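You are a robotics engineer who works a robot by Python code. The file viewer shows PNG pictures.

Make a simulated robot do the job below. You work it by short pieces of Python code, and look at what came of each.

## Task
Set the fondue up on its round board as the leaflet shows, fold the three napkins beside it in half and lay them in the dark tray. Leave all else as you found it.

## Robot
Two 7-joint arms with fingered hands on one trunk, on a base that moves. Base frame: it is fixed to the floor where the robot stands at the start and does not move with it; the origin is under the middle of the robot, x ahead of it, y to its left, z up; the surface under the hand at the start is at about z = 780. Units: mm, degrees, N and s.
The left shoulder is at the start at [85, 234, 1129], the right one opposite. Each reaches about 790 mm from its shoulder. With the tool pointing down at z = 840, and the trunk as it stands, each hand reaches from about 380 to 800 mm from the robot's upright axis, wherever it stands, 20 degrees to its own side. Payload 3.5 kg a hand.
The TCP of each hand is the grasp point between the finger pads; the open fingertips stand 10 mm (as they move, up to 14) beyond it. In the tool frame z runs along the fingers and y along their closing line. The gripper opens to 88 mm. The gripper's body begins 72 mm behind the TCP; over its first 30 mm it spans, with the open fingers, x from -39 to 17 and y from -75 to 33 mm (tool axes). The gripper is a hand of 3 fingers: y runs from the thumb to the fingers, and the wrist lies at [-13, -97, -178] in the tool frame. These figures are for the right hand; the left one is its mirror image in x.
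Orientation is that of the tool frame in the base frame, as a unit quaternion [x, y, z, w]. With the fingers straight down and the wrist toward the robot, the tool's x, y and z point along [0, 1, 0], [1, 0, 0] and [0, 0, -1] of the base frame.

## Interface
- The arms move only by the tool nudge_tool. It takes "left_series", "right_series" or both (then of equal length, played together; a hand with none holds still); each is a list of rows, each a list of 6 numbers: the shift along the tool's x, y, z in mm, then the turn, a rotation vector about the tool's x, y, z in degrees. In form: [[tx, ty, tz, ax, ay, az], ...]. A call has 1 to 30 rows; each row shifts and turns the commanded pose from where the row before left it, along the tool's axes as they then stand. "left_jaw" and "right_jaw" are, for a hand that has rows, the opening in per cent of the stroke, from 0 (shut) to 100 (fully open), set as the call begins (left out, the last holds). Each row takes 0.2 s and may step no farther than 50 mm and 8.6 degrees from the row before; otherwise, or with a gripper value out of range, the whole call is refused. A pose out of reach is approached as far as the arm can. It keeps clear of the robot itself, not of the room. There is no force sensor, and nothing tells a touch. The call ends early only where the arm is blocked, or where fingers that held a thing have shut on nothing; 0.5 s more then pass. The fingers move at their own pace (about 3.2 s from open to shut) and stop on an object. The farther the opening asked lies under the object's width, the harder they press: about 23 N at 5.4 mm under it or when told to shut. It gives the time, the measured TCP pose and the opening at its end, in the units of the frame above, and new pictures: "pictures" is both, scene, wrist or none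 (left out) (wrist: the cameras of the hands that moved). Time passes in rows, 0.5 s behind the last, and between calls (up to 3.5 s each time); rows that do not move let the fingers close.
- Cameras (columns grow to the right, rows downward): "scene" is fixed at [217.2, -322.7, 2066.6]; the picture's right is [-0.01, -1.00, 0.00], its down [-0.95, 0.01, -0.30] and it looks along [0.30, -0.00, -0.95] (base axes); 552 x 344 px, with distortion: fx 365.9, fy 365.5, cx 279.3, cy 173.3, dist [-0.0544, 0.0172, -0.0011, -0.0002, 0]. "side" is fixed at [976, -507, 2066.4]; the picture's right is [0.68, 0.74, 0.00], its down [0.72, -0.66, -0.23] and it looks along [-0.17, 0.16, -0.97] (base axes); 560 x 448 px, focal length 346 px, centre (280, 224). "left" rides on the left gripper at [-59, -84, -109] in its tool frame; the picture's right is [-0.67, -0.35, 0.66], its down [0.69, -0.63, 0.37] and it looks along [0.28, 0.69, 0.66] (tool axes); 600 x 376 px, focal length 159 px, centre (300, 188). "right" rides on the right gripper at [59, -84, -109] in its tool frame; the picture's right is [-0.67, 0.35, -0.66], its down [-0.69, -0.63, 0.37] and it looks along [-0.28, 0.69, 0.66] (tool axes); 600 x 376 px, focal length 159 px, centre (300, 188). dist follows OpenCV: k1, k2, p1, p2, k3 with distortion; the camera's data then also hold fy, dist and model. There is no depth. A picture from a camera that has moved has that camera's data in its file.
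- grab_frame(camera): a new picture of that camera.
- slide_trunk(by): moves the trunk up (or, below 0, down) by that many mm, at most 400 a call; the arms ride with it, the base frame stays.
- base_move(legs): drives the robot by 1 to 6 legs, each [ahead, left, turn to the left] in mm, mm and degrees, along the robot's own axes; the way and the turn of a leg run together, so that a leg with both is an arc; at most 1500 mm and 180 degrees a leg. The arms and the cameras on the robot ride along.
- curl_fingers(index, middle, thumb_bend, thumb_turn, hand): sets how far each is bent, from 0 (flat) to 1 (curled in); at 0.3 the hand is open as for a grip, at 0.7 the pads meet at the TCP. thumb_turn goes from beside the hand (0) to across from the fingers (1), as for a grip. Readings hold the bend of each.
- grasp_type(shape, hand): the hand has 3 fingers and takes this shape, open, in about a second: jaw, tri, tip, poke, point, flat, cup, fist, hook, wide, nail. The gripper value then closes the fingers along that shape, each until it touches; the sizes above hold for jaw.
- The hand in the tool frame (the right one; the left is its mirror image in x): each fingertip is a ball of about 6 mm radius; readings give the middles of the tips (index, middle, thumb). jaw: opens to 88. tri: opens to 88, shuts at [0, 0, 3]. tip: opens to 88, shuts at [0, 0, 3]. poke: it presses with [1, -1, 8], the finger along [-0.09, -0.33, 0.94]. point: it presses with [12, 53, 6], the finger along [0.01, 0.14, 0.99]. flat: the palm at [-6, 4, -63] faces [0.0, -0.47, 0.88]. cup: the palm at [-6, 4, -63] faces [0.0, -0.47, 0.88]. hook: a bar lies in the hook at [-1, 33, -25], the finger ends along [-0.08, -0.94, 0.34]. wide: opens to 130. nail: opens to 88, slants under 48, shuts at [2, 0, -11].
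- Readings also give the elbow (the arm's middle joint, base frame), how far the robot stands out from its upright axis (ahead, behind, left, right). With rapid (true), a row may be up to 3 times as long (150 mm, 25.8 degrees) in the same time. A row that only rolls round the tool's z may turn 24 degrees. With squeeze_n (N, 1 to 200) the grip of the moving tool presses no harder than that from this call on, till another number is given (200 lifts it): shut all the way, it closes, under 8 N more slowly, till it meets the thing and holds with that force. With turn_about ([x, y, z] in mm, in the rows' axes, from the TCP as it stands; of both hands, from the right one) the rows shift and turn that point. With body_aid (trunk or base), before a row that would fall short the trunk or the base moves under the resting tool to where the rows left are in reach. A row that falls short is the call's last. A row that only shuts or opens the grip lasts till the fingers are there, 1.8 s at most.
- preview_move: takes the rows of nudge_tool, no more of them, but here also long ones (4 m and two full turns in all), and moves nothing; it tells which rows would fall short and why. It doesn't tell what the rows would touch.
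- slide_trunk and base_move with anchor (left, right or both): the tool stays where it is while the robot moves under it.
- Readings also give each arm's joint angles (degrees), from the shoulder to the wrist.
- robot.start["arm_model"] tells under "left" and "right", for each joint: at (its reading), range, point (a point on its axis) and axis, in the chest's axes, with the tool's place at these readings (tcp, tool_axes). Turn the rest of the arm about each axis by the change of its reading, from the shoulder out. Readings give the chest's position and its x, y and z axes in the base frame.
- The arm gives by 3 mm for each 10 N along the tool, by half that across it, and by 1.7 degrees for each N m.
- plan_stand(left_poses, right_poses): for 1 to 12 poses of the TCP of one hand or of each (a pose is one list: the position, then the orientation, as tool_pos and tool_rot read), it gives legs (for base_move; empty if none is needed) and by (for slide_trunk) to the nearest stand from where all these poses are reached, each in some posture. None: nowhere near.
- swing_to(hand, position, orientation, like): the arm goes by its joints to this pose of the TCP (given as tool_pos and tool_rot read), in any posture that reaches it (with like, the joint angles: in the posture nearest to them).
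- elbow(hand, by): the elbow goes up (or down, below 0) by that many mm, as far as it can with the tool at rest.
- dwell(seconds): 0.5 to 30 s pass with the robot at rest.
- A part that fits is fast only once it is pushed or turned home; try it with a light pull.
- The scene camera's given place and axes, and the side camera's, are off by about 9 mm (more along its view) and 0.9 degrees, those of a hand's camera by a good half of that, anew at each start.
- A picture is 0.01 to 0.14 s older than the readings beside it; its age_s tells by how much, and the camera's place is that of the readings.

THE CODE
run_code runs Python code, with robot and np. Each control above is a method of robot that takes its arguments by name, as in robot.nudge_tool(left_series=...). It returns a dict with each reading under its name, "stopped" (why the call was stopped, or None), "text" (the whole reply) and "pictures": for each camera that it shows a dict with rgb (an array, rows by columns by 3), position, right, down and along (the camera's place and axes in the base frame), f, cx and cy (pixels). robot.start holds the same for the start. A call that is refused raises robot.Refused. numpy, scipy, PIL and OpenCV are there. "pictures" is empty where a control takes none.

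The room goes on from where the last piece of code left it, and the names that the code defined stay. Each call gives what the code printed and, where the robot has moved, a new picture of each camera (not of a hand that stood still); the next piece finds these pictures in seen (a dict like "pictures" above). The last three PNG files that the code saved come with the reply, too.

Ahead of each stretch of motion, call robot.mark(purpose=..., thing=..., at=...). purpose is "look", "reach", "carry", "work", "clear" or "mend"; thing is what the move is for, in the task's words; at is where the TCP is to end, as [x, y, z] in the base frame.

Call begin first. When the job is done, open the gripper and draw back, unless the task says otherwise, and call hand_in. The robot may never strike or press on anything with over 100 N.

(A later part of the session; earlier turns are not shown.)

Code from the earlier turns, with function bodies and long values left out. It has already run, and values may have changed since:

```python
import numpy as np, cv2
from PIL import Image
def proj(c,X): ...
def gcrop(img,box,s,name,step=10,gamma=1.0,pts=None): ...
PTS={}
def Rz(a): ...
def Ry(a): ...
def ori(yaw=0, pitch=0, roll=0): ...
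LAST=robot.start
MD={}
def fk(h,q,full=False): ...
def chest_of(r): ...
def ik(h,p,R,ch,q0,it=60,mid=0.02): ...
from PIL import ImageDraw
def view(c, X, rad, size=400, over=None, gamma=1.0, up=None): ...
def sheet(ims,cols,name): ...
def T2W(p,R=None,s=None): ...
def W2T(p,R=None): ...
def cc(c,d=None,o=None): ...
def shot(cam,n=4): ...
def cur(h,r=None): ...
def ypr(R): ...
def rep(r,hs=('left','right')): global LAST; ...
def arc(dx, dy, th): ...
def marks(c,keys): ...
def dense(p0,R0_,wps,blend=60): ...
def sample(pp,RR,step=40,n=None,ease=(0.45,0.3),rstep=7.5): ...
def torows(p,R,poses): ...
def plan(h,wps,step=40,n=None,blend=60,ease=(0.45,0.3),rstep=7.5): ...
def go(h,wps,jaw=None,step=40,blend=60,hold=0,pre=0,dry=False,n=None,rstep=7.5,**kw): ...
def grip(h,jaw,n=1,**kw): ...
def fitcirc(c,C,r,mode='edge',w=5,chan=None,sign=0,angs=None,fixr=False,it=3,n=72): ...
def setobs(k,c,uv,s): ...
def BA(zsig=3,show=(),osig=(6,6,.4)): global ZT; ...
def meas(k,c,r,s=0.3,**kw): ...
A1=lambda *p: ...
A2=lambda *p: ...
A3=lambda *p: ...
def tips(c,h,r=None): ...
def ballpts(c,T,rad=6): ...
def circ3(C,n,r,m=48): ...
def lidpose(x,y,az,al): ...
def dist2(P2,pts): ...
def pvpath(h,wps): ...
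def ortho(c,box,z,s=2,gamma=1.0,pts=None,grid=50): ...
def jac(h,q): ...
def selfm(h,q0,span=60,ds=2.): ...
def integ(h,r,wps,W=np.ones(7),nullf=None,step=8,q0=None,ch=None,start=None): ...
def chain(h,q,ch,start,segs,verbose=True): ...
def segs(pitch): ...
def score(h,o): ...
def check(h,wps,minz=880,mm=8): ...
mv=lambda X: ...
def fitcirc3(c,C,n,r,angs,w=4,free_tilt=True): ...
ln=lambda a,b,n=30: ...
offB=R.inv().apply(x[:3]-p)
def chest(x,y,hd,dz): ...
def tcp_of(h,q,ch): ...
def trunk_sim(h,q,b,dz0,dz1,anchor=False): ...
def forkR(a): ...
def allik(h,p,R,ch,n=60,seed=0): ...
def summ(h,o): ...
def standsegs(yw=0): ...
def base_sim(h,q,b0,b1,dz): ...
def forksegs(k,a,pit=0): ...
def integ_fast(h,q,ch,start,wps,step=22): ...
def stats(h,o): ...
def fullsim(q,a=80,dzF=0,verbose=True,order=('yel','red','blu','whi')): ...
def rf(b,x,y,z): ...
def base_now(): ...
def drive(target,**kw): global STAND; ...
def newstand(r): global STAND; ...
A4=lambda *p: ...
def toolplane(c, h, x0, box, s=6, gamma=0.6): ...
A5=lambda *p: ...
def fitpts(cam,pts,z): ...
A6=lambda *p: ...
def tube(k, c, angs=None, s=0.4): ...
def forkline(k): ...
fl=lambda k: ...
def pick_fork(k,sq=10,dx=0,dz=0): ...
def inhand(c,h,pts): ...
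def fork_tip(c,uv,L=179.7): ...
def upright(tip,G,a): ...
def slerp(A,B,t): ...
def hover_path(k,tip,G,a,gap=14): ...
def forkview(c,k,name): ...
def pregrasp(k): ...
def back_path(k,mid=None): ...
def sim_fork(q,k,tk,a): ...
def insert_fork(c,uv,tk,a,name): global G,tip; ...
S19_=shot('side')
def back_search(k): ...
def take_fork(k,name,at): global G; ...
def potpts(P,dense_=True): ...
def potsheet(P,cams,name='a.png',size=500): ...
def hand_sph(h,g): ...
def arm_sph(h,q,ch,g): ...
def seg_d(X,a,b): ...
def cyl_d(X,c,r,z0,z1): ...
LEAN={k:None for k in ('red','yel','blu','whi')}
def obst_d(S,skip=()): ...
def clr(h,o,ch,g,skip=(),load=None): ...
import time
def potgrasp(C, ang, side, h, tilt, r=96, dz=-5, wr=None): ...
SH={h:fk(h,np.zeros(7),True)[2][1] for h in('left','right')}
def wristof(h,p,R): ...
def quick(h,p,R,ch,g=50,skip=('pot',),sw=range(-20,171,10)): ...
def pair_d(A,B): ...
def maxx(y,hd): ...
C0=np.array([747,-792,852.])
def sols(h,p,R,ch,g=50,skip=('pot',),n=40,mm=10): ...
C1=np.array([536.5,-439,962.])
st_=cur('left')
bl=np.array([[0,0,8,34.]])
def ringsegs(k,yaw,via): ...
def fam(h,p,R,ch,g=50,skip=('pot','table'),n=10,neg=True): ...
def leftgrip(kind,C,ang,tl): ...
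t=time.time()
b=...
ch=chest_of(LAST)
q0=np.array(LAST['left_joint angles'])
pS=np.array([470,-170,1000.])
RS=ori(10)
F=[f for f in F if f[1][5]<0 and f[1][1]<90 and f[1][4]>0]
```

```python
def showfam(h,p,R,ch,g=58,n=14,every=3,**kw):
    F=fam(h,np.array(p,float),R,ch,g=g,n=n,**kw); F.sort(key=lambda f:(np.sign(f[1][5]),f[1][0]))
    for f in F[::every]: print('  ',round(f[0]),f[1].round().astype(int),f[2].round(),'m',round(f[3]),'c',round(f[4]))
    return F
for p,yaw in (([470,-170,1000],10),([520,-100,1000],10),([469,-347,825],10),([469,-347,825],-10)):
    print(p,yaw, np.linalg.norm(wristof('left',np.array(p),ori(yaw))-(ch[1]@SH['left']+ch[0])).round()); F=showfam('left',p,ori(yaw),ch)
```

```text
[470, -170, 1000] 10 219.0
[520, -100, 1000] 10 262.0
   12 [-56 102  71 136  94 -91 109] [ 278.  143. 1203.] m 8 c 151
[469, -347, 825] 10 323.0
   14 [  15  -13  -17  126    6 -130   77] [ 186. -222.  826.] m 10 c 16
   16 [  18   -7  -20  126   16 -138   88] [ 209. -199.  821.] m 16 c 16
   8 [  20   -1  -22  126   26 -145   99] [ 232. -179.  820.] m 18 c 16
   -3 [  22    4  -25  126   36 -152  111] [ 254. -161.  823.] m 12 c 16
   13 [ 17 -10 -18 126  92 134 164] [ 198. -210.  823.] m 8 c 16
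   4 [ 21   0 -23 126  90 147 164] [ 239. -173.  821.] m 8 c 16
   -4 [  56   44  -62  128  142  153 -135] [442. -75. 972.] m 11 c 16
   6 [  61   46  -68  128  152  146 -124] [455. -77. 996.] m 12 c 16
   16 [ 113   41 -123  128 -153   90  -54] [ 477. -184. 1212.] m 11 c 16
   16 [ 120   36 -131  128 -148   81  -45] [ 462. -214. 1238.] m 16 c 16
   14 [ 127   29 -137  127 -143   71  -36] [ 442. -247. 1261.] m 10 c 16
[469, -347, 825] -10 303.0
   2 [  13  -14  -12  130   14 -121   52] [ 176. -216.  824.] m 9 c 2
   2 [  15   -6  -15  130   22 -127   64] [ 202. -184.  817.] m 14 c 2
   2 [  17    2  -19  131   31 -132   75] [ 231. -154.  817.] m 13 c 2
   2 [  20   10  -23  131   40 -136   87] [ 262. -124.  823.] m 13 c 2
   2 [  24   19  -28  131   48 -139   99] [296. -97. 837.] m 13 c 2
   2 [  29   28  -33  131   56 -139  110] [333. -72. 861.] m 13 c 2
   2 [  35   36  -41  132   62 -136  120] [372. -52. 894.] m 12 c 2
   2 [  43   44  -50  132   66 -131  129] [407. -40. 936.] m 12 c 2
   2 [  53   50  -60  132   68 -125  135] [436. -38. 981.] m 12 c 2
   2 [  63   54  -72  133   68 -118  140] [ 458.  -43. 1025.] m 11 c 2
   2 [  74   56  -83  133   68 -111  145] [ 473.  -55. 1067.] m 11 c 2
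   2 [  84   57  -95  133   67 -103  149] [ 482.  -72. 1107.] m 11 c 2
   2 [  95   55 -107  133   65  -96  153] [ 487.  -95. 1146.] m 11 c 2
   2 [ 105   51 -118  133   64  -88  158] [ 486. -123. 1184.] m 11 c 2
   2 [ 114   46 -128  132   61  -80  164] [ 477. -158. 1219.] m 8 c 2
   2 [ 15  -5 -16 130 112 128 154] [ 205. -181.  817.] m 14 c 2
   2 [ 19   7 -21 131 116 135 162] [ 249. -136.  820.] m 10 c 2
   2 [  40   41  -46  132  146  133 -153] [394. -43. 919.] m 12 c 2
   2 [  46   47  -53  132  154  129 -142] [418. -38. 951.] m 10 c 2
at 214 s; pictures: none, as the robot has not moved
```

```python
def bestfam(h,p,R,ch,g=58,n=12,k=1,**kw):
    F=fam(h,np.array(p,float),R,ch,g=g,n=n,**kw); F=[f for f in F if f[1][5]<0]
    d=np.linalg.norm(wristof(h,np.array(p,float),R)-(ch[1]@SH[h]+ch[0]))
    F.sort(key=lambda f:-(min(f[3],40)+0.1*min(f[4],60)+min(abs(f[1][5]),30)*0.5))
    print(h,np.round(p),ypr(R).round(),'d',round(d),*[(f[1].round().astype(int).tolist(),f[2].round().tolist(),'m',round(f[3]),'c',round(f[4])) for f in F[:k]]); return F
ch=chest_of(LAST)
for k,yaws in (('r3',(-30,-50)),('r2',(-60,-85))):
    for yw in yaws: bestfam('left',[*PTS[k][:2],825],ori(yw),ch,g=72)
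for yw,pt in ((-20,0),(-40,0),(-60,0)): bestfam('left',[802.4,-325.6,806],ori(yw,pt),ch,g=88)
for b in ((147,-700,0),(142,-700,10),(140,-680,15)):
    print(b); chP=chest(*b,-30)
    for k,yaws in (('r1',(37,55)),('r2',(70,90)),('r3',(0,))):
        for yw in yaws: bestfam('right',[*PTS[k][:2],825],ori(yw),chP,g=72)
    for yw in (30,55): bestfam('right',[771.2,-592.9,806],ori(yw),chP,g=88)
    bestfam('right',*potgrasp(C0,-26.8,1,'right',5,wr=-1),chP,g=50)
    bestfam('left',*leftgrip('B',C0,-26.8,45),chP,g=50)
```

```text
left [ 475. -534.  825.] [-30.  -0.   0.] d 432 ([105, 28, -106, 102, 68, -72, 127], [472.0, -243.0, 1155.0], 'm', 41, 'c', 11)
left [ 475. -534.  825.] [-50.  -0.   0.] d 428 ([103, 33, -106, 103, 60, -55, 104], [480.0, -215.0, 1156.0], 'm', 41, 'c', 13)
left [ 424. -442.  825.] [-60.  -0.   0.] d 333 ([22, -1, -20, 124, 51, -121, 35], [242.0, -181.0, 823.0], 'm', 20, 'c', 8)
left [ 424. -442.  825.] [-85.  -0.   0.] d 357 ([26, 2, -15, 119, 74, -125, 18], [273.0, -175.0, 830.0], 'm', 25, 'c', 11)
left [ 802. -326.  806.] [-20.  -0.   0.] d 583 ([82, 43, -86, 45, 90, -43, 41], [486.0, -133.0, 1074.0], 'm', 43, 'c', 22)
left [ 802. -326.  806.] [-40.  -0.   0.] d 596 ([83, 41, -89, 34, 125, -41, -7], [485.0, -144.0, 1071.0], 'm', 32, 'c', 28)
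left [ 802. -326.  806.] [-60.  -0.   0.] d 620
(147, -700, 0)
right [ 469. -347.  825.] [37. -0.  0.] d 559
right [ 469. -347.  825.] [55. -0.  0.] d 551
right [ 424. -442.  825.] [70. -0.  0.] d 448 ([109, -1, -90, 96, 69, -61, 83], [511.0, -788.0, 1092.0], 'm', 22, 'c', 10)
right [ 424. -442.  825.] [90. -0.  0.] d 462 ([107, 1, -89, 92, 79, -48, 48], [518.0, -803.0, 1083.0], 'm', 24, 'c', 11)
right [ 475. -534.  825.] [ 0. -0.  0.] d 431
right [ 771. -593.  806.] [30. -0.  0.] d 562 ([99, 15, -89, 58, 81, -52, 61], [541.0, -883.0, 1062.0], 'm', 38, 'c', 30)
right [ 771. -593.  806.] [55. -0.  0.] d 577 ([98, 16, -89, 50, 107, -44, 10], [541.0, -887.0, 1058.0], 'm', 39, 'c', 71)
right [ 833. -835.  847.] [63. -0. -5.] d 569 ([70, 17, 1, 55, 74, -101, -21], [511.0, -958.0, 951.0], 'm', 40, 'c', 55)
left [ 661. -749.  847.] [ 63.   0. -45.] d 434 ([115, 13, -109, 100, 90, -113, -124], [534.0, -548.0, 1136.0], 'm', 36, 'c', 18)
(142, -700, 10)
right [ 469. -347.  825.] [37. -0.  0.] d 533 ([111, -13, -89, 68, 79, -80, 111], [474.0, -682.0, 1082.0], 'm', 10, 'c', 12)
right [ 469. -347.  825.] [55. -0.  0.] d 523 ([111, -7, -90, 72, 76, -65, 90], [493.0, -699.0, 1088.0], 'm', 16, 'c', 14)
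right [ 424. -442.  825.] [70. -0.  0.] d 420 ([105, 9, -90, 104, 66, -67, 92], [546.0, -772.0, 1087.0], 'm', 32, 'c', 10)
right [ 424. -442.  825.] [90. -0.  0.] d 431 ([105, 12, -90, 102, 72, -51, 60], [554.0, -787.0, 1088.0], 'm', 35, 'c', 11)
right [ 475. -534.  825.] [ 0. -0.  0.] d 403
right [ 771. -593.  806.] [30. -0.  0.] d 523 ([68, 18, -39, 74, 55, -85, 56], [535.0, -887.0, 933.0], 'm', 41, 'c', 30)
right [ 771. -593.  806.] [55. -0.  0.] d 538 ([88, 33, -78, 69, 90, -50, 26], [577.0, -918.0, 1041.0], 'm', 56, 'c', 71)
right [ 833. -835.  847.] [63. -0. -5.] d 533 ([59, 22, 14, 69, 76, -113, -14], [523.0, -944.0, 914.0], 'm', 45, 'c', 69)
left [ 661. -749.  847.] [ 63.   0. -45.] d 472 ([90, 5, -83, 89, 71, -132, -143], [485.0, -491.0, 1007.0], 'm', 28, 'c', 29)
(140, -680, 15)
right [ 469. -347.  825.] [37. -0.  0.] d 499 ([109, -3, -90, 81, 78, -86, 120], [510.0, -667.0, 1086.0], 'm', 20, 'c', 12)
right [ 469. -347.  825.] [55. -0.  0.] d 489 ([108, 2, -91, 84, 73, -70, 99], [528.0, -687.0, 1091.0], 'm', 25, 'c', 14)
right [ 424. -442.  825.] [70. -0.  0.] d 386 ([136, 8, -115, 113, 51, -41, 126], [496.0, -690.0, 1228.0], 'm', 31, 'c', 10)
right [ 424. -442.  825.] [90. -0.  0.] d 397 ([67, 11, -61, 110, 71, -92, 50], [524.0, -797.0, 913.0], 'm', 34, 'c', 11)
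right [ 475. -534.  825.] [ 0. -0.  0.] d 370
right [ 771. -593.  806.] [30. -0.  0.] d 493 ([57, 19, -24, 83, 51, -95, 52], [523.0, -864.0, 892.0], 'm', 42, 'c', 30)
right [ 771. -593.  806.] [55. -0.  0.] d 509 ([87, 46, -81, 79, 87, -47, 31], [592.0, -923.0, 1055.0], 'm', 65, 'c', 71)
right [ 833. -835.  847.] [63. -0. -5.] d 517 ([53, 30, 16, 75, 83, -115, -11], [527.0, -943.0, 904.0], 'm', 49, 'c', 70)
left [ 661. -749.  847.] [ 63.   0. -45.] d 503 ([91, -5, -81, 79, 64, -125, -152], [455.0, -493.0, 1002.0], 'm', 18, 'c', 52)
at 214 s; pictures: none, as the robot has not moved
```

```python
ch=chest_of(LAST); q0=np.array(LAST['left_joint angles']); st_=cur('left')
SM=selfm('left',q0,span=80,ds=2.)
for k in range(-70,1,10): print(k,SM[k].round(),(ch[1]@fk('left',SM[k],True)[2][3]+ch[0]).round())
def P3(k,z): return np.array([PTS[k][0],PTS[k][1],float(z)])
B2=np.array([802.4,-325.6,806])
def leftplan(k1,y1,k2,y2,yb=-25):
    V={'r3':[([450,-260,960],ori(-15),90),([425,-480,905],ori(y1 if k1=='r3' else y2),60)],'r2':[([440,-270,950],ori(-35),90)],'r1':[([490,-230,950],ori((y1 if k1=='r1' else y2)*0.6),90)]}
    return [('to '+k1,V[k1]+[(P3(k1,865),ori(y1),25),(P3(k1,825),ori(y1))]),
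      ('to b2',[(P3(k1,885),ori(y1),30)]+V[k1][::-1]+[([640,-190,930],ori(yb),90),(B2+[-10,10,70],ori(yb),40),(B2,ori(yb))]),
      ('to '+k2,[(B2+[-10,10,70],ori(yb),40),([640,-190,920],ori(yb),90)]+V[k2]+[(P3(k2,865),ori(y2),25),(P3(k2,825),ori(y2))])]
for k in (-30,-45,-60):
  for pl in (('r3',-35,'r2',-70),):
    print(k,pl); q,s_,o=chain('left',SM[k],ch,st_,leftplan(*pl)); print(clr('left',o,ch,72,skip=('table',),load=bl))
```

```text
-70 [  20.   64.   42.  118.  146. -187.  130.] [ 339.  101. 1002.]
-60 [  21.   64.   42.  118.  135. -176.  118.] [ 340.  100. 1001.]
-50 [  18.   66.   42.  118.  124. -163.  107.] [ 333.  108. 1008.]
-40 [  13.   70.   43.  118.  117. -148.   99.] [ 318.  125. 1027.]
-30 [   4.   76.   45.  117.  111. -134.   92.] [ 297.  143. 1055.]
-20 [  -8.   82.   49.  117.  108. -120.   88.] [ 276.  157. 1089.]
-10 [ -22.   86.   56.  116.  107. -109.   85.] [ 259.  164. 1123.]
0 [ -36.   90.   65.  116.  105. -100.   82.] [ 246.  165. 1153.]
-30 ('r3', -35, 'r2', -70)
   to r3 q [62, 22, -56, 101, 57, -105, 95] elb [432, -188, 952] | elb min z 952 y -191..143 | marg [69, 45, 91, -6, 52, 27, 38] | min|j6| 104
   to b2 q [66, 30, -21, 40, 56, -64, 21] elb [462, -157, 1000] | elb min z 955 y -193..66 | marg [97, 45, 91, -3, 65, 26, 38] | min|j6| 64
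   to r2 q [39, 31, -39, 123, 67, -98, 47] elb [380, -85, 892] | elb min z 892 y -152..67 | marg [94, 54, 108, -2, 72, 47, 84] | min|j6| 66
{'stand': -3, 'fyel': 1, 'fred': 7, 'fwhi': 37}
-45 ('r3', -35, 'r2', -70)
   to r3 q [56, 18, -50, 101, 53, -109, 89] elb [409, -193, 925] | elb min z 924 y -199..117 | marg [80, 40, 97, -6, 42, 9, 34] | min|j6| 108
   to b2 q [65, 23, -2, 39, 43, -68, 15] elb [454, -176, 987] | elb min z 892 y -203..12 | marg [97, 40, 98, -3, 57, 9, 34] | min|j6| 68
   to r2 q [28, 10, -23, 122, 64, -116, 34] elb [296, -144, 836] | elb min z 835 y -173..-12 | marg [94, 33, 124, -2, 62, 18, 80] | min|j6| 70
{'stand': -3, 'fyel': 1, 'fred': 7, 'fwhi': 37}
-60 ('r3', -35, 'r2', -70)
   to r3 q [35, -14, -20, 100, 130, -250, 159] elb [259, -271, 859] | elb min z 858 y -276..101 | marg [85, 9, 105, -5, 29, -86, 13] | min|j6| 163
   to b2 q [72, 7, 52, 40, 144, -290, 135] elb [439, -242, 993] | elb min z 860 y -279..-13 | marg [98, 9, 95, -2, 20, -126, 14] | min|j6| 164
   to r2 q [19, -23, -5, 121, 134, -231, 94] elb [182, -267, 845] | elb min z 833 y -267..-65 | marg [85, 0, 96, -1, 21, -124, 38] | min|j6| 175
{'fred': -21, 'stand': -3, 'fyel': 1, 'fwhi': 37}
at 214 s; pictures: none, as the robot has not moved
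```

```python
def plan_r1(y1):
    return [('to r1',[([570,-130,900],ori(10),100),([480,-290,868],ori(y1),50),(P3('r1',850),ori(y1),15),(P3('r1',825),ori(y1))]),
      ('to b2',[(P3('r1',868),ori(y1),20),([490,-280,885],ori(y1),50),([590,-190,910],ori(-5),80),([760,-250,890],ori(-25),60),(B2+[0,0,45],ori(-25),30),(B2,ori(-25))]),
      ('to r3',[(B2+[0,0,50],ori(-25),30),([760,-290,1090],ori(-25),90),([500,-490,1090],ori(-35),70),(P3('r3',900),ori(-35),50),(P3('r3',825),ori(-35))])]
for k in (-20,-30,-38):
  for y1 in (0,10):
    print(k,y1); q,s_,o=chain('left',SM[k],ch,st_,plan_r1(y1)); print(clr('left',o,ch,72,skip=('table',),load=bl))
```

```text
-20 0
   to r1 q [48, 43, -53, 130, 76, -143, 148] elb [420, -58, 945] | elb min z 944 y -60..156 | marg [58, 62, 94, 5, 56, 16, 19] | min|j6| 103
   to b2 q [67, 31, -25, 40, 59, -63, 22] elb [464, -153, 1004] | elb min z 947 y -152..60 | marg [98, 54, 94, 6, 72, 12, 15] | min|j6| 62
   to r3 q [63, 23, -57, 101, 57, -104, 95] elb [435, -187, 956] | elb min z 956 y -198..-102 | marg [83, 46, 90, 36, 59, 33, 64] | min|j6| 64
{'fyel': -2, 'stand': 2, 'fred': 4, 'fwhi': 25}
-20 10
   to r1 q [55, 43, -60, 127, 90, -153, 172] elb [440, -75, 968] | elb min z 967 y -77..156 | marg [58, 62, 86, 6, 56, 9, -5] | min|j6| 103
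   to b2 q [67, 31, -24, 40, 58, -63, 22] elb [464, -154, 1002] | elb min z 975 y -153..54 | marg [98, 54, 85, 7, 60, 7, -8] | min|j6| 63
   to r3 q [62, 22, -56, 101, 57, -105, 95] elb [432, -188, 952] | elb min z 952 y -199..-106 | marg [83, 45, 91, 36, 59, 31, 64] | min|j6| 64
{'fyel': -2, 'stand': 2, 'fred': 4, 'fwhi': 25}
-30 0
   to r1 q [42, 37, -46, 129, 73, -148, 143] elb [395, -64, 913] | elb min z 912 y -68..142 | marg [70, 60, 101, 5, 53, 7, 21] | min|j6| 124
   to b2 q [66, 28, -15, 40, 52, -66, 19] elb [460, -162, 995] | elb min z 913 y -162..13 | marg [95, 51, 102, 6, 68, 0, 14] | min|j6| 65
   to r3 q [57, 18, -50, 101, 53, -108, 90] elb [411, -193, 926] | elb min z 926 y -216..-130 | marg [87, 40, 97, 36, 58, 19, 61] | min|j6| 67
{'fyel': -2, 'stand': 2, 'fred': 4, 'fwhi': 25}
-30 10
   to r1 q [50, 40, -55, 127, 91, -161, 172] elb [424, -76, 943] | elb min z 943 y -77..142 | marg [70, 63, 89, 7, 53, 2, -7] | min|j6| 125
   to b2 q [66, 28, -14, 40, 52, -66, 19] elb [460, -163, 995] | elb min z 920 y -162..9 | marg [95, 51, 88, 8, 57, 1, -10] | min|j6| 65
   to r3 q [56, 18, -50, 101, 53, -108, 89] elb [410, -193, 926] | elb min z 925 y -216..-130 | marg [88, 40, 97, 36, 58, 19, 61] | min|j6| 67
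{'fyel': -2, 'stand': 2, 'fred': 4, 'fwhi': 25}
-38 0
   to r1 q [37, 33, -41, 129, 70, -151, 138] elb [374, -72, 890] | elb min z 884 y -83..127 | marg [77, 53, 105, 6, 50, -3, 24] | min|j6| 139
   to b2 q [69, 11, 37, 40, 154, -289, 141] elb [441, -225, 985] | elb min z 850 y -226..-49 | marg [93, 34, 107, 7, 10, -125, 9] | min|j6| 155
   to r3 q [36, -12, -22, 100, 131, -249, 161] elb [270, -264, 858] | elb min z 858 y -277..-199 | marg [92, 11, 110, 36, 10, -123, 11] | min|j6| 186
{'fred': -12, 'fyel': -2, 'stand': 2, 'fwhi': 25}
-38 10
   to r1 q [46, 37, -51, 127, 93, -167, 173] elb [410, -79, 924] | elb min z 918 y -78..127 | marg [77, 60, 91, 7, 50, -3, -9] | min|j6| 140
   to b2 q [65, 26, -9, 40, 48, -67, 18] elb [457, -168, 991] | elb min z 860 y -168..-14 | marg [94, 47, 90, 8, 54, -13, -12] | min|j6| 66
   to r3 q [53, 15, -46, 101, 50, -110, 86] elb [395, -198, 911] | elb min z 910 y -236..-146 | marg [90, 35, 101, 36, 55, 8, 58] | min|j6| 68
{'fyel': -2, 'stand': 2, 'fred': 4, 'fwhi': 25}
at 214 s; pictures: none, as the robot has not moved
```

```python
def plan_r2(y1,yb=-28):
    return [('to r2',[([565,-190,960],ori(0),90),([500,-335,945],ori(-35),60),(P3('r2',885)+[8,10,0],ori(y1),40),(P3('r2',825),ori(y1))]),
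      ('to b2',[(P3('r2',900)+[4,4,0],ori(y1),30),([500,-335,945],ori(-35),60),([565,-190,950],ori(-5),70),([760,-240,900],ori(yb),60),(B2+[0,0,45],ori(yb),30),(B2,ori(yb))]),
      ('to r3',[(B2+[0,0,50],ori(yb),30),([770,-280,1095],ori(yb),70),([500,-490,1095],ori(-35),70),(P3('r3',900),ori(-35),50),(P3('r3',825),ori(-35))])]
for k in (-10,-20,-30):
  for y1 in (-70,):
    print(k,y1); q=SM[k]; s_=st_
    for sg in plan_r2(y1):
        q,s_,o=chain('left',q,ch,s_,[sg]); print('      ',clr('left',o,ch,72,skip=('table',),load=bl))
# forks' present lean
C28_=shot('scene',6); S28_=shot('side',6)
ims=[view(c,[610,-400,980],170,600,over=[np.array([[*PTS[k][:2],z] for z in (910,975,1040)]) for k in LEAN])[0] for c in (C28_,S28_)]
sheet(ims,2,'a.png')
```

```text
-10 -70
   to r2 q [-69, 169, 60, 116, 43, -32, 93] elb [446, -141, 1200] | elb min z 1126 y -141..163 | marg [-3, -22, 87, 15, 58, 56, 64] | min|j6| 26
       {'fred': -21, 'stand': -19, 'fyel': 58, 'fwhi': 129}
   to b2 q [-98, 178, 82, 28, 126, -38, 6] elb [445, -154, 1067] | elb min z 1027 y -324..30 | marg [-33, -65, 52, -44, 11, 100, 67] | min|j6| 25
       {'fyel': -33, 'fred': -29, 'stand': -14, 'leaflet': 79}
   to r3 q [-65, 192, 59, 101, 63, -55, 132] elb [416, -260, 1187] | elb min z 1086 y -259..-33 | marg [-28, -45, 72, 33, 42, 102, 40] | min|j6| 30
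       {'fyel': -26, 'fred': 10, 'stand': 12, 'fwhi': 71}
-20 -70
   to r2 q [45, 38, -46, 123, 66, -90, 51] elb [408, -72, 924] | elb min z 924 y -72..156 | marg [58, 46, 99, 9, 56, 44, 65] | min|j6| 90
       {'fred': -21, 'stand': -19, 'fyel': 58, 'fwhi': 129}
   to b2 q [68, 33, -32, 38, 66, -60, 18] elb [468, -148, 1012] | elb min z 928 y -148..83 | marg [101, 56, 102, 9, 76, 55, 73] | min|j6| 60
       {'fred': -20, 'stand': -14, 'fyel': 20, 'leaflet': 60}
   to r3 q [68, 26, -63, 101, 59, -100, 99] elb [450, -186, 981] | elb min z 980 y -192..-83 | marg [78, 49, 84, 35, 59, 41, 65] | min|j6| 61
       {'fyel': 1, 'stand': 2, 'fwhi': 25, 'fred': 33}
-30 -70
   to r2 q [38, 29, -37, 123, 67, -100, 46] elb [371, -90, 883] | elb min z 883 y -91..143 | marg [70, 52, 104, 10, 53, 31, 64] | min|j6| 100
       {'fred': -21, 'stand': -19, 'fyel': 58, 'fwhi': 129}
   to b2 q [67, 30, -19, 38, 58, -64, 16] elb [463, -158, 1001] | elb min z 886 y -157..58 | marg [100, 52, 111, 10, 74, 41, 73] | min|j6| 63
       {'fred': -20, 'stand': -14, 'fyel': 20, 'leaflet': 60}
   to r3 q [61, 21, -55, 101, 56, -106, 94] elb [427, -189, 946] | elb min z 946 y -202..-113 | marg [84, 44, 92, 36, 58, 28, 63] | min|j6| 65
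       {'fyel': 1, 'stand': 2, 'fwhi': 25, 'fred': 29}
at 214 s; pictures: a.png
```

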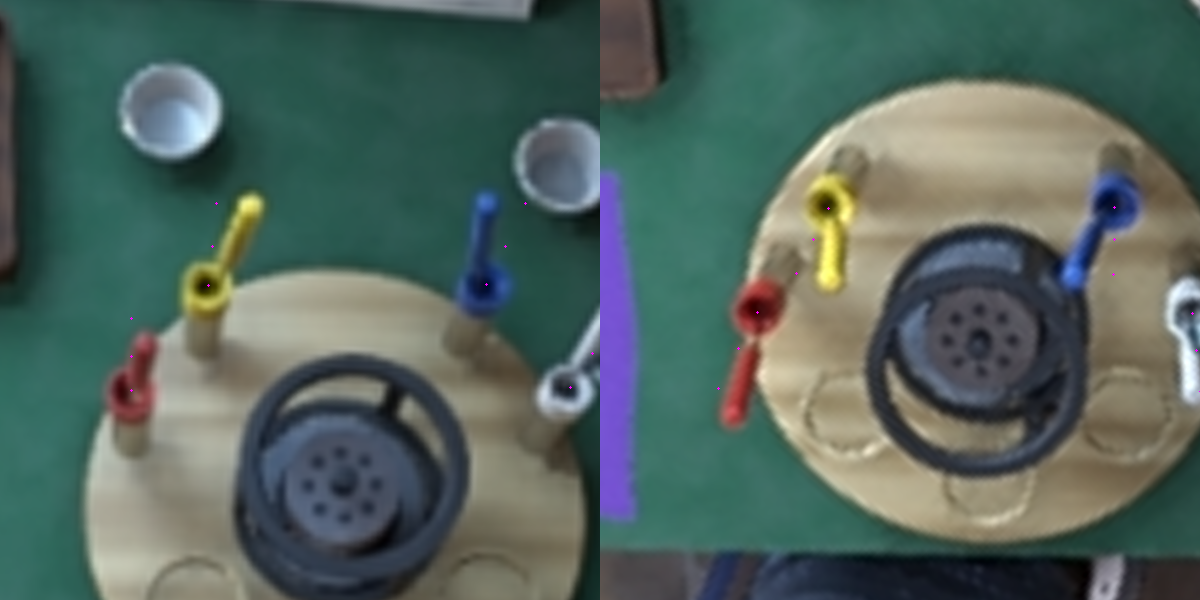

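```python
def toolplane(c,h,x=0,box=(-190,80,-260,30),s=2.6):
    y0,y1,z0,z1=box; W=int((y1-y0)*s);H=int((z1-z0)*s)
    u,v=np.meshgrid(np.arange(W)+.5,np.arange(H)+.5); P=np.c_[np.full(W*H,float(x)),(y0+u/s).ravel(),(z0+v/s).ravel()]
    uv=proj(cc(c),inhand(c,h,P)).reshape(H,W,2).astype(np.float32)-.5; im=Image.fromarray(cv2.remap(c['rgb'],uv[...,0],uv[...,1],cv2.INTER_CUBIC)); d=ImageDraw.Draw(im)
    for y in range(-180,81,20):
        d.text(((y-y0)*s-8,2),str(y),fill=(255,255,0))
        for z in range(-240,31,20): d.ellipse([(y-y0)*s-1,(z-z0)*s-1,(y-y0)*s+1,(z-z0)*s+1],fill=(255,0,255))
    for z in range(-240,31,20): d.text((2,(z-z0)*s-4),str(z),fill=(255,255,0))
    return im
sheet([toolplane(S28_,'right',-5),toolplane(S19_,'right',-5)],2,'a.png')
for k,uvs in ():pass
```

```text
at 214 s; pictures: a.png
```

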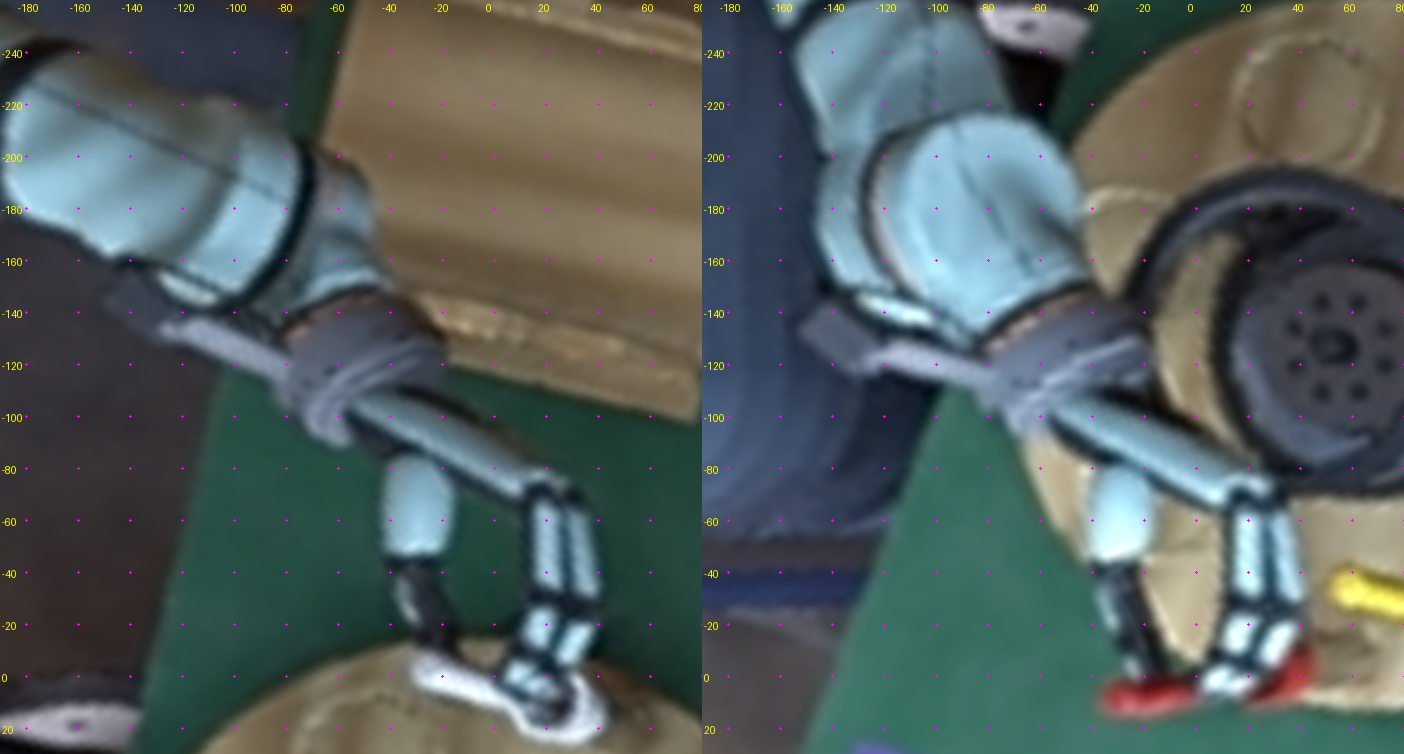

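```python
def hand_sph(h,g):
    t=g/2+6; S=[]
    def cap(a,b,r0,r1,n):
        for s in np.linspace(0,1,n): S.append([*(np.array(a,float)*(1-s)+np.array(b,float)*s),r0*(1-s)+r1*s])
    for x0,x1 in ((5,9),(-9,-14)):
        m=(x0*.5+x1*.5,28+0.27*g,-28); cap((x0,t,3),m,6.5,7.5,4); cap(m,(x1,23,-72),7.5,8.5,4)
    m=(0,-(27+0.13*g),-50); cap((0,-t,2),m,6.5,11,5); cap(m,(0,-29,-82),13,14,3)
    nf=len(S)
    for x in (-18,4): cap((x,22,-74),(x,-40,-100),10,14,5)
    cap((-11,-48,-122),(-13,-97,-178),36,44,3); cap((62,-90,-114),(25,-75,-115),19,10,3)
    S=np.array(S)
    if h=='left': S[:,0]*=-1
    return S,nf
b3=tuple(LAST['robot x, y, heading']); print(b3,chest(*b3,0),chest_of(LAST))
def plan_r1(y1):
    return [('to r1',[([520,-170,920],ori(y1*.7),100),([470,-300,872],ori(y1),50),(P3('r1',850),ori(y1),15),(P3('r1',825),ori(y1))]),
      ('out',[(P3('r1',868),ori(y1),20),([480,-270,885],ori(y1),50),([590,-170,960],ori(-5))])]
for dz in (100,150):
    q1,_=trunk_sim('left',q0,b3,0,dz,anchor=True); chT=chest(*b3,dz); print(dz,q1.round(),_[-1][1].round())
    for y1 in (5,15,25):
        q,s_,o=chain('left',q1,chT,st_,plan_r1(y1)); print('     ',y1,clr('left',o,chT,72,skip=('table',),load=bl))
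```

```text
(24.2, -325.0, -21.3) (array([  47.81150664, -335.8157172 , 1119.        ]), array([[ 0.91696641,  0.36325123,  0.1649883 ],
       [-0.35751027,  0.93169123, -0.06432625],
       [-0.17708474,  0.        ,  0.98419561]])) (array([  47.3, -336.9, 1119.2]), array([[ 0.9165,  0.3647,  0.1642],
       [-0.3592,  0.9311, -0.0631],
       [-0.1759, -0.0011,  0.9844]]))
100 [-39. 101.  33. 113.  85. -70.  84.] [ 234.  167. 1289.]
   to r1 q [-87, 187, 50, 99, 65, -69, 163] elb [403, -186, 1244] | elb min z 1243 y -185..164 | marg [-21, -40, 96, 23, 80, 94, 9] | min|j6| 50
   out q [-66, 149, 35, 106, 57, -36, 117] elb [372, -7, 1355] | elb min z 1250 y -183..-6 | marg [-20, -39, 96, 29, 96, 94, 9] | min|j6| 35
      5 {'stand': 6, 'fred': 24, 'fyel': 98, 'fblu': 190}
   to r1 q [-86, 190, 50, 96, 75, -71, 168] elb [397, -203, 1245] | elb min z 1244 y -203..164 | marg [-20, -43, 97, 23, 80, 92, 3] | min|j6| 53
   out q [-67, 149, 35, 106, 58, -36, 117] elb [372, -6, 1354] | elb min z 1251 y -201..-5 | marg [-18, -42, 96, 30, 86, 91, 4] | min|j6| 35
      15 {'stand': 6, 'fred': 27, 'fyel': 100, 'fwhi': 194}
   to r1 q [-85, 193, 49, 92, 85, -73, 173] elb [392, -219, 1245] | elb min z 1244 y -218..164 | marg [-19, -46, 97, 23, 77, 90, -2] | min|j6| 56
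   out q [-67, 148, 35, 106, 58, -36, 116] elb [372, -5, 1354] | elb min z 1251 y -217..-4 | marg [-17, -45, 97, 31, 76, 90, -1] | min|j6| 36
      25 {'stand': 6, 'fred': 30, 'fyel': 102, 'fwhi': 175}
150 [-43. 111.  21. 111.  74. -52.  92.] [ 254.  148. 1371.]
   to r1 q [-97, 191, 51, 88, 60, -67, 161] elb [392, -187, 1246] | elb min z 1245 y -187..141 | marg [-31, -44, 96, 28, 92, 95, 9] | min|j6| 44
   out q [-77, 154, 37, 100, 46, -34, 127] elb [386, -24, 1373] | elb min z 1252 y -185..-24 | marg [-30, -43, 95, 37, 101, 95, 10] | min|j6| 33
      5 {'stand': 6, 'fred': 24, 'fyel': 98, 'fblu': 190}
   to r1 q [-96, 194, 50, 85, 70, -70, 166] elb [387, -203, 1245] | elb min z 1245 y -203..140 | marg [-30, -47, 96, 28, 92, 92, 3] | min|j6| 45
   out q [-77, 154, 37, 100, 46, -34, 127] elb [386, -25, 1373] | elb min z 1252 y -201..-24 | marg [-29, -46, 96, 38, 91, 92, 4] | min|j6| 33
      15 {'stand': 6, 'fred': 27, 'fyel': 100, 'fwhi': 194}
   to r1 q [-95, 197, 50, 82, 80, -72, 170] elb [382, -218, 1245] | elb min z 1244 y -218..140 | marg [-29, -50, 97, 28, 82, 91, -2] | min|j6| 46
   out q [-77, 154, 37, 100, 46, -34, 127] elb [386, -25, 1373] | elb min z 1251 y -216..-24 | marg [-28, -49, 96, 39, 81, 90, -1] | min|j6| 33
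      25 {'stand': 6, 'fred': 30, 'fyel': 102, 'fwhi': 175}
at 214 s; pictures: none, as the robot has not moved
```

```python
def jlin(h,qa,qb,ch,n=20):
    out=[]
    for t in np.linspace(0,1,n):
        q=np.array(qa)*(1-t)+np.array(qb)*t; out.append((q,ch[1]@fk(h,q,True)[2][3]+ch[0]))
    return out
for dz in (80,130):
    chT=chest(*b3,dz); pS=np.array([500,-190,930.]); RS=ori(10)
    F=[f for f in fam('left',pS,RS,chT,n=14) if f[1][5]<0 and f[1][1]<90]; F.sort(key=lambda f:f[1][0])
    for f in F[::4]:
        print(dz,f[1].round(),f[2].round())
        for y1 in (15,):
            sg=[('to r1',[([470,-300,872],ori(y1),50),(P3('r1',850),ori(y1),15),(P3('r1',825),ori(y1))])]
            q,s_,o=chain('left',f[1],chT,(pS,RS),sg)
```

```text
80 [  10.   14.    0.  133.   47. -139.   86.] [229. -70. 915.]
   to r1 q [15, 7, -30, 108, 20, -125, 107] elb [227, -129, 912] | elb min z 908 y -138..-72 | marg [76, 28, 117, 12, 119, 25, 65] | min|j6| 124
80 [  10.    8.    3.  133.   41. -137.   78.] [218. -98. 909.]
   to r1 q [12, 2, -26, 108, 14, -121, 100] elb [209, -144, 908] | elb min z 905 y -153..-99 | marg [75, 23, 121, 12, 125, 27, 72] | min|j6| 121
80 [  10.   28.   -6.  133.   57. -140.  101.] [255. -14. 939.]
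   to r1 q [19, 15, -36, 109, 32, -130, 120] elb [264, -106, 925] | elb min z 920 y -113..-18 | marg [77, 36, 111, 12, 108, 23, 52] | min|j6| 130
80 [  12.   35.  -10.  133.   62. -139.  108.] [271.  13. 959.]
   to r1 q [22, 18, -40, 109, 38, -132, 126] elb [283, -96, 934] | elb min z 928 y -103..7 | marg [78, 39, 107, 12, 103, 21, 46] | min|j6| 131
80 [  13.  -11.   14.  133.   21. -127.   51.] [ 191. -191.  913.]
   to r1 q [6, -14, -15, 108, -8, -106, 77] elb [147, -205, 914] | elb min z 911 y -214..-190 | marg [71, 7, 132, 12, 145, 38, 95] | min|j6| 105
80 [  16.   50.  -20.  133.   68. -131.  120.] [ 305.   59. 1013.]
   to r1 q [29, 25, -48, 109, 48, -134, 138] elb [321, -81, 958] | elb min z 953 y -84..52 | marg [83, 47, 99, 11, 97, 19, 34] | min|j6| 132
80 [  24.   63.  -33.  134.   70. -121.  128.] [ 336.   83. 1076.]
   to r1 q [36, 31, -57, 109, 57, -133, 147] elb [356, -74, 988] | elb min z 987 y -74..76 | marg [91, 54, 90, 11, 95, 21, 22] | min|j6| 123
80 [  35.   73.  -48.  134.   69. -112.  134.] [ 359.   89. 1132.]
   to r1 q [44, 35, -66, 110, 63, -130, 155] elb [386, -74, 1021] | elb min z 1020 y -73..82 | marg [102, 58, 81, 10, 92, 27, 14] | min|j6| 113
80 [  49.   78.  -65.  135.   68. -104.  138.] [ 375.   83. 1177.]
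   to r1 q [53, 39, -77, 110, 67, -124, 161] elb [413, -81, 1058] | elb min z 1058 y -81..77 | marg [115, 62, 70, 10, 90, 35, 8] | min|j6| 106
80 [ 63.  80. -82. 135.  66. -98. 142.] [ 387.   72. 1214.]
   to r1 q [63, 40, -88, 110, 70, -116, 166] elb [435, -97, 1101] | elb min z 1100 y -97..66 | marg [105, 63, 59, 9, 89, 44, 4] | min|j6| 99
80 [  78.   80. -100.  135.   64.  -92.  145.] [ 396.   57. 1247.]
   to r1 q [74, 39, -101, 110, 73, -107, 170] elb [449, -122, 1143] | elb min z 1143 y -121..50 | marg [92, 62, 46, 9, 88, 54, 1] | min|j6| 92
80 [  92.   78. -117.  135.   62.  -85.  150.] [ 405.   36. 1280.]
   to r1 q [84, 36, -112, 110, 74, -98, 174] elb [455, -152, 1183] | elb min z 1183 y -152..27 | marg [78, 59, 30, 10, 87, 65, -2] | min|j6| 86
130 [   3.    9.   -0.  125.   29. -118.   70.] [185. -81. 958.]
   to r1 q [8, -1, -24, 97, 2, -104, 93] elb [181, -150, 959] | elb min z 954 y -155..-83 | marg [69, 21, 123, 20, 137, 46, 79] | min|j6| 104
130 [   3.   15.   -4.  125.   34. -120.   78.] [198. -52. 965.]
   to r1 q [10, 3, -28, 97, 8, -108, 99] elb [199, -134, 961] | elb min z 957 y -139..-55 | marg [69, 25, 119, 20, 132, 44, 73] | min|j6| 107
130 [   4.   22.   -8.  125.   39. -121.   86.] [212. -24. 976.]
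   to r1 q [12, 8, -32, 98, 14, -111, 105] elb [218, -120, 965] | elb min z 961 y -124..-28 | marg [70, 30, 115, 20, 127, 43, 67] | min|j6| 110
130 [   5.   29.  -12.  125.   43. -121.   93.] [229.   3. 991.]
   to r1 q [15, 12, -36, 98, 20, -113, 111] elb [237, -108, 971] | elb min z 968 y -111..-2 | marg [71, 34, 111, 20, 122, 42, 61] | min|j6| 113
130 [   8.   40.  -19.  125.   49. -120.  104.] [ 256.   38. 1022.]
   to r1 q [19, 17, -43, 98, 28, -116, 120] elb [266, -94, 984] | elb min z 981 y -95..31 | marg [74, 40, 104, 19, 116, 39, 52] | min|j6| 116
130 [  15.   53.  -31.  125.   55. -115.  116.] [ 295.   70. 1074.]
   to r1 q [26, 24, -52, 98, 37, -118, 131] elb [303, -81, 1007] | elb min z 1006 y -81..63 | marg [81, 46, 95, 19, 110, 37, 41] | min|j6| 115
130 [  25.   63.  -46.  126.   58. -108.  126.] [ 329.   83. 1130.]
   to r1 q [33, 29, -62, 99, 46, -117, 140] elb [338, -77, 1035] | elb min z 1034 y -76..76 | marg [91, 52, 85, 18, 107, 39, 31] | min|j6| 109
130 [  37.   70.  -62.  127.   58. -101.  133.] [ 356.   80. 1178.]
   to r1 q [42, 33, -72, 99, 53, -115, 149] elb [370, -80, 1068] | elb min z 1068 y -80..74 | marg [104, 56, 75, 18, 105, 43, 21] | min|j6| 102
130 [ 51.  73. -79. 127.  58. -95. 139.] [ 376.   69. 1219.]
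   to r1 q [51, 35, -84, 99, 59, -110, 156] elb [398, -93, 1105] | elb min z 1105 y -92..63 | marg [117, 58, 63, 18, 101, 49, 14] | min|j6| 96
130 [ 66.  73. -97. 127.  57. -89. 145.] [ 393.   51. 1256.]
   to r1 q [61, 35, -97, 99, 63, -103, 163] elb [419, -115, 1145] | elb min z 1144 y -114..45 | marg [104, 58, 50, 18, 97, 57, 8] | min|j6| 90
130 [  80.   71. -114.  127.   55.  -83.  151.] [ 407.   26. 1292.]
   to r1 q [71, 32, -109, 99, 66, -95, 168] elb [431, -144, 1183] | elb min z 1182 y -144..19 | marg [91, 55, 33, 18, 95, 67, 2] | min|j6| 84
130 [  93.   65. -130.  126.   53.  -76.  158.] [ 419.  -10. 1327.]
   to r1 q [80, 28, -120, 99, 69, -86, 173] elb [434, -179, 1217] | elb min z 1217 y -179..-17 | marg [78, 51, 17, 18, 93, 76, -2] | min|j6| 76
at 214 s; pictures: none, as the robot has not moved
```

```python
ch=chest_of(LAST); qr=np.array(LAST['right_joint angles']); p,R=cur('right')
B3=np.array([771.2,-592.9,806]); bP=(144,-668,3); dzP=-30; chP=chest(*bP,dzP)
def right_all(park,pyaw,y3=45,y2=85,show=True):
    w=[(p-R.apply([0,0,45])+[0,0,8],R,25),(np.array(park,float),ori(pyaw))]
    q,s_,o=chain('right',qr,ch,(p,R),[('park',w)]); print('    ',clr('right',o[5:],ch,40))
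    q,o=trunk_sim('right',q,b3,0,dzP); s_=tcp_of('right',q,chP); print('   at P',s_[0].round(),ypr(s_[1]).round(),(chP[1]@fk('right',q,True)[2][3]+chP[0]).round())
    segs=[('b3',[(B3+[-5,-15,100],ori(y3),50),(B3,ori(y3))]),
      ('r2',[(B3+[0,-5,70],ori(y3),40),([690,-690,930],ori(y3),60),([520,-660,900],ori(55),70),([430,-530,880],ori(y2-10),50),(P3('r2',870),ori(y2),25),(P3('r2',825),ori(y2))])]
    for sg in segs:
        q,s_,o=chain('right',q,chP,s_,[sg]); print('    ',clr('right',o,chP,72,skip=('table',),load=bl))
    return q,s_,w
for park,py in (([560,-720,1000],20),([590,-700,980],20)):
    print(park,py); q,s_,w=right_all(park,py)
```

```text
[560, -720, 1000] 20
   park q [84, 56, -55, 77, 109, -76, 18] elb [194, -821, 1126] | elb min z 950 y -822..-772 | marg [86, 59, 92, 66, 20, 88, 151] | min|j6| 35
     {'fwhi': 26, 'fblu': 84, 'stand': 132, 'table': 145}
   at P [ 793. -808.  972.] [44. -0.  0.] [  511. -1057.  1092.]
   b3 q [84, 25, -67, 66, 79, -59, 35] elb [545, -902, 1010] | elb min z 1010 y -1053..-902 | marg [79, 48, 80, 61, 56, 88, 132] | min|j6| 59
     {'wall': -40, 'pot': 25, 'fwhi': 58, 'fblu': 61}
   r2 q [87, 7, -77, 104, 72, -72, 56] elb [527, -809, 999] | elb min z 998 y -1042..-807 | marg [78, 30, 70, 9, 75, 79, 92] | min|j6| 60
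     {'wall': -29, 'stand': 6, 'pot': 29, 'fwhi': 31}
[590, -700, 980] 20
   park q [86, 49, -58, 70, 107, -73, 16] elb [221, -799, 1120] | elb min z 950 y -810..-772 | marg [84, 59, 89, 65, 20, 91, 152] | min|j6| 35
     {'fwhi': 26, 'fblu': 83, 'pot': 128, 'stand': 132}
   at P [ 812. -777.  952.] [44. -0.  0.] [  527. -1027.  1085.]
   b3 q [85, 25, -68, 66, 79, -58, 35] elb [546, -903, 1014] | elb min z 1014 y -1023..-902 | marg [79, 48, 79, 64, 59, 91, 133] | min|j6| 58
     {'wall': -10, 'pot': 21, 'fwhi': 58, 'fblu': 61}
   r2 q [88, 8, -78, 104, 72, -71, 56] elb [529, -809, 1004] | elb min z 1004 y -1042..-807 | marg [76, 31, 69, 9, 75, 81, 91] | min|j6| 59
     {'wall': -29, 'stand': 6, 'pot': 29, 'fwhi': 31}
at 214 s; pictures: none, as the robot has not moved
```

```python
bP=(145,-655,2); chP=chest(*bP,dzP); ch3=chest(*b3,dzP)
def right_all(park,pyaw,y3=45,y2=85):
    w=[(p-R.apply([0,0,45])+[0,0,3],R,20),(p+[10,-80,10],R)]
    q,s_,o=chain('right',qr,ch,(p,R),[('out',w)]); print('    ',clr('right',o[5:],ch,40))
    q,o=trunk_sim('right',q,b3,0,dzP); s_=tcp_of('right',q,ch3)
    q,s_,o=chain('right',q,ch3,s_,[('park',[(np.array(park,float),ori(pyaw))])]); print('    ',clr('right',o,ch3,88))
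    s_=tcp_of('right',q,chP); print('   at P',s_[0].round(),ypr(s_[1]).round(),(chP[1]@fk('right',q,True)[2][3]+chP[0]).round())
    segs=[('b3',[(B3+[0,-10,90],ori(y3),50),(B3,ori(y3))]),
      ('r2',[(B3+[0,-5,60],ori(y3),40),([735,-590,1095],ori(y3),70),([440,-470,1095],ori(y2-10),70),(P3('r2',900),ori(y2),50),(P3('r2',825),ori(y2))])]
    for sg in segs:
        q,s_,o=chain('right',q,chP,s_,[sg]); print('    ',clr('right',o,chP,72,skip=('table',),load=bl))
    return q,s_,w
for park,py in (([670,-660,930],15),([680,-630,915],10)):
    print(park,py); q,s_,w=right_all(park,py)
```

```text
[670, -660, 930] 15
   out q [55, 37, -27, 65, 149, -51, 18] elb [177, -779, 968] | elb min z 949 y -781..-772 | marg [115, 59, 114, 63, 15, 113, 153] | min|j6| 35
     {'fwhi': 28, 'fblu': 84, 'pot': 126, 'stand': 130}
   park q [96, 33, -62, 46, 103, -68, 14] elb [295, -726, 1087] | elb min z 933 y -796..-725 | marg [74, 56, 85, 44, 17, 96, 153] | min|j6| 48
     {'fwhi': 14, 'pot': 74, 'fblu': 88, 'table': 116}
   at P [ 871. -707.  930.] [38.  0. -0.] [ 552. -916. 1087.]
   b3 q [87, 27, -72, 67, 82, -56, 35] elb [545, -901, 1024] | elb min z 1024 y -927..-900 | marg [74, 50, 75, 47, 62, 96, 135] | min|j6| 55
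     {'pot': 46, 'fwhi': 58, 'fblu': 61, 'leaflet': 69}
   r2 q [94, 10, -83, 106, 71, -64, 59] elb [536, -804, 1035] | elb min z 1028 y -918..-803 | marg [47, 33, 64, 33, 49, 79, 106] | min|j6| 56
     {'fblu': 3, 'fwhi': 5, 'stand': 6, 'pot': 64}
[680, -630, 915] 10
   out q [55, 37, -27, 65, 149, -51, 18] elb [177, -779, 968] | elb min z 949 y -781..-772 | marg [115, 59, 114, 63, 15, 113, 153] | min|j6| 35
     {'fwhi': 28, 'fblu': 84, 'pot': 126, 'stand': 130}
   park q [97, 29, -68, 46, 99, -64, 24] elb [304, -708, 1086] | elb min z 933 y -796..-707 | marg [73, 52, 79, 44, 17, 100, 148] | min|j6| 48
     {'fwhi': -26, 'fblu': 50, 'pot': 86, 'table': 116}
   at P [ 868. -676.  915.] [33.  0. -0.] [ 553. -896. 1086.]
   b3 q [88, 27, -74, 67, 83, -54, 35] elb [546, -901, 1029] | elb min z 1029 y -918..-900 | marg [73, 50, 73, 47, 66, 100, 135] | min|j6| 54
     {'pot': 53, 'leaflet': 53, 'fwhi': 58, 'fblu': 61}
   r2 q [96, 10, -84, 106, 71, -63, 60] elb [537, -803, 1043] | elb min z 1033 y -918..-802 | marg [46, 33, 63, 33, 49, 81, 107] | min|j6| 54
     {'fblu': 3, 'fwhi': 5, 'stand': 6, 'pot': 64}
at 214 s; pictures: none, as the robot has not moved
```

```python
w=[(p-R.apply([0,0,45])+[0,0,3],R,20),(p+[0,-75,10],R)]
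if check('right',w):
    robot.mark(purpose='clear',thing='white fork',at=w[-1][0].round().tolist())
    grip('right',36)
    go('right',w,step=35)
    robot.mark(purpose='carry',thing='first bowl',at=[469,-347,825])
    r=robot.slide_trunk(by=130); rep(r); print(r['text'][:600])
chT=chest_of(LAST); ql=np.array(LAST['left_joint angles'])
pS=np.array([505,-190,935.]); RS=ori(10)
qS,e,P=ik('left',pS,RS,chT,[15,53,-31,125,55,-115,116],mid=0); print(qS.round(),e,P[3].round())
for q,E in jlin('left',ql,qS,chT,9):
    pp,RR=tcp_of('left',q,chT); print(pp.round(),ypr(RR).round(),E.round())
print(clr('left',jlin('left',ql,qS,chT),chT,58,load=bl))
```

```text
model: q [53, 38, -27, 69, 148, -48, 18] elb [167, -784, 964] | elb min z 949 y -784..-772 | marg [117, 59, 114, 66, 16, 116, 153] | min|j6| 35
t 215.7 stopped: None
right [ 584.1 -570.5  984. ] ypr [-10.7   3.2  89.9] gap 34.2 q [52.0, 35.3, -33.5, 79.0, 139.0, -33.6, 18.6] elbow [168.0, -773.0, 948.0]
[[4.3, 24.3, 3.1], [-9.5, 24.1, 2.8], [0.6, -24.5, 3.3]]
t 216.9 stopped: None
right [ 583.9 -645.9  994.3] ypr [-11.1   3.2  89.8] gap 34.2 q [52.0, 37.4, -24.8, 70.9, 143.8, -48.0, 20.8] elbow [164.0, -784.0, 955.0]
t 219.0 stopped: None
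left [ 565.9   20.3 1190.5] ypr [14.4  0.3 -0.5] gap 58.0 q [-24.2, 96.5, 42.5, 110.2, 102.2, -95.2, 81.9] elbow [240.0, 164.0, 1301.0]
right [ 583.7 -645.5 1123.7] ypr [-11.1   3.5  90. ] gap 34.2 q [50.8, 20.2, -4.2, 51.7, 128.2, -67.7, 24.7] elbow [178.0, -713.0, 1090.0]
time: 219.0
left_tool_pos: [572.8, 17.1, 1190.5]
left_tool_rot: [0.618, 0.786, -0.001, 0.005]
left_finger_gap: 58.0
left_shape: jaw
left_bend: [0.44, 0.51, 0.43, 1.0]
left_fingertips: [[-5.0, 32.7, 6.0], [8.6, 26.8, 4.7], [1.2, -38.6, 2.3]]
left_joint angles: [-24.2, 96.5, 42.5, 110.2, 102.2, -95.2, 81.9]
left_elbow: [240.0, 164.0, 1301.0]
right_tool_pos: [582.4, -648.9, 1123.7]
right_tool_rot: [0.535, 0.463, 0.562, -0.429]
right_finger_gap: 34.2
right_shape: jaw
right_bend: [0.54, 0.54, 0.55, 1.0]
right_fingertips: [[4.3, 24.3, 3.1], [-9.5, 24.1, 2.8], [0.6, -24.5, 3.3]]
right_joint angles: [
[  16.   54.  -29.  127.   57. -116.  117.] 3.6141811619516665e-08 [ 302.   70. 1074.]
[ 570.   19. 1193.] [14.  0. -1.] [ 241.  167. 1299.]
[ 565.   34. 1147.] [18. -1.  1.] [ 239.  172. 1269.]
[ 559.   36. 1101.] [21. -3.  2.] [ 240.  172. 1237.]
[ 552.   24. 1057.] [22. -4.  3.] [ 245.  167. 1205.]
[ 545.   -1. 1018.] [22. -5.  4.] [ 252.  157. 1174.]
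[538. -36. 984.] [21. -5.  4.] [ 262.  142. 1144.]
[530. -81. 959.] [18. -4.  3.] [ 274.  122. 1117.]
[ 519. -133.  942.] [14. -2.  2.] [ 288.   98. 1094.]
[ 505. -190.  935.] [10.  0. -0.] [ 302.   70. 1074.]
{'fred': 88, 'table': 113, 'stand': 147, 'fyel': 163}
at 219 s; pictures: scene, right, left, side
```

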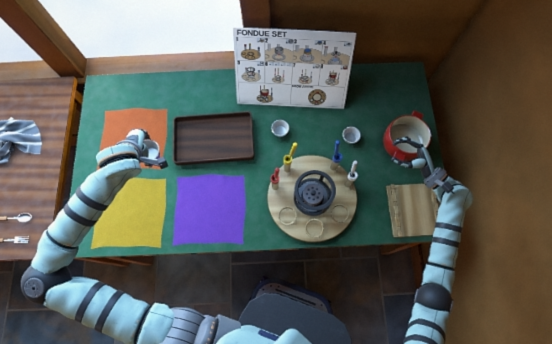

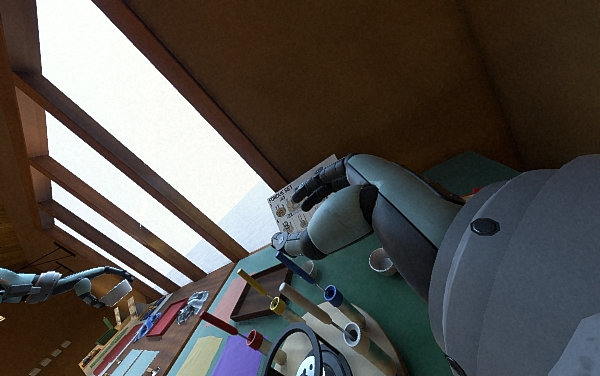

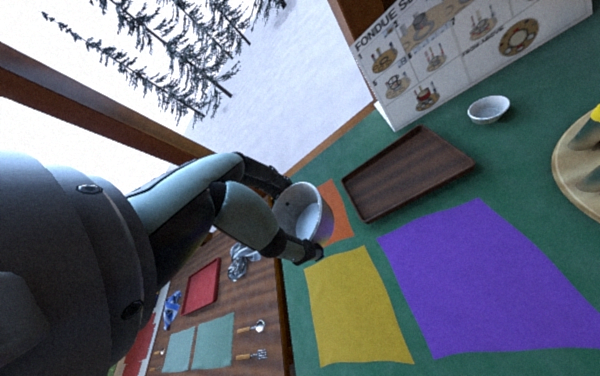

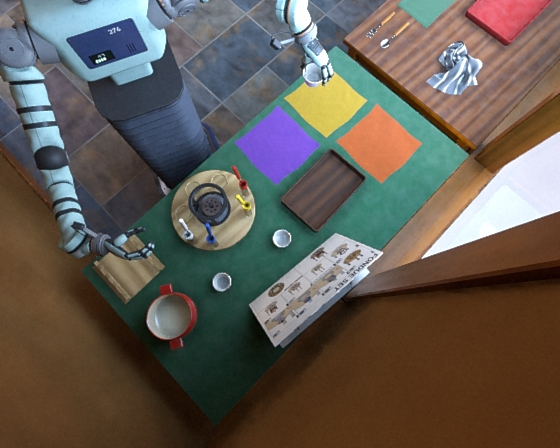

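```python
print(offB)
L30_=shot('left')
def circ3(C,n,r,k=48):
    n=np.array(n,float)/np.linalg.norm(n); a=np.cross(n,[1,0,0]); a/=np.linalg.norm(a); b=np.cross(n,a); t=np.linspace(0,2*np.pi,k,endpoint=False)[:,None]; return np.array(C)+r*(np.cos(t)*a+np.sin(t)*b)
X=inhand(L30_,'left',np.r_[circ3(offB,[0,0,1],33.5),circ3(np.array(offB)+[0,0,33.7],[0,0,1],25,24)])
gcrop(L30_['rgb'],(250,160,360,275),9,'a.png',10,0.8,proj(cc(L30_),X))
```

```text
[ 1.02418576 -1.42480429 -7.22276992]
at 219 s; pictures: a.png
```

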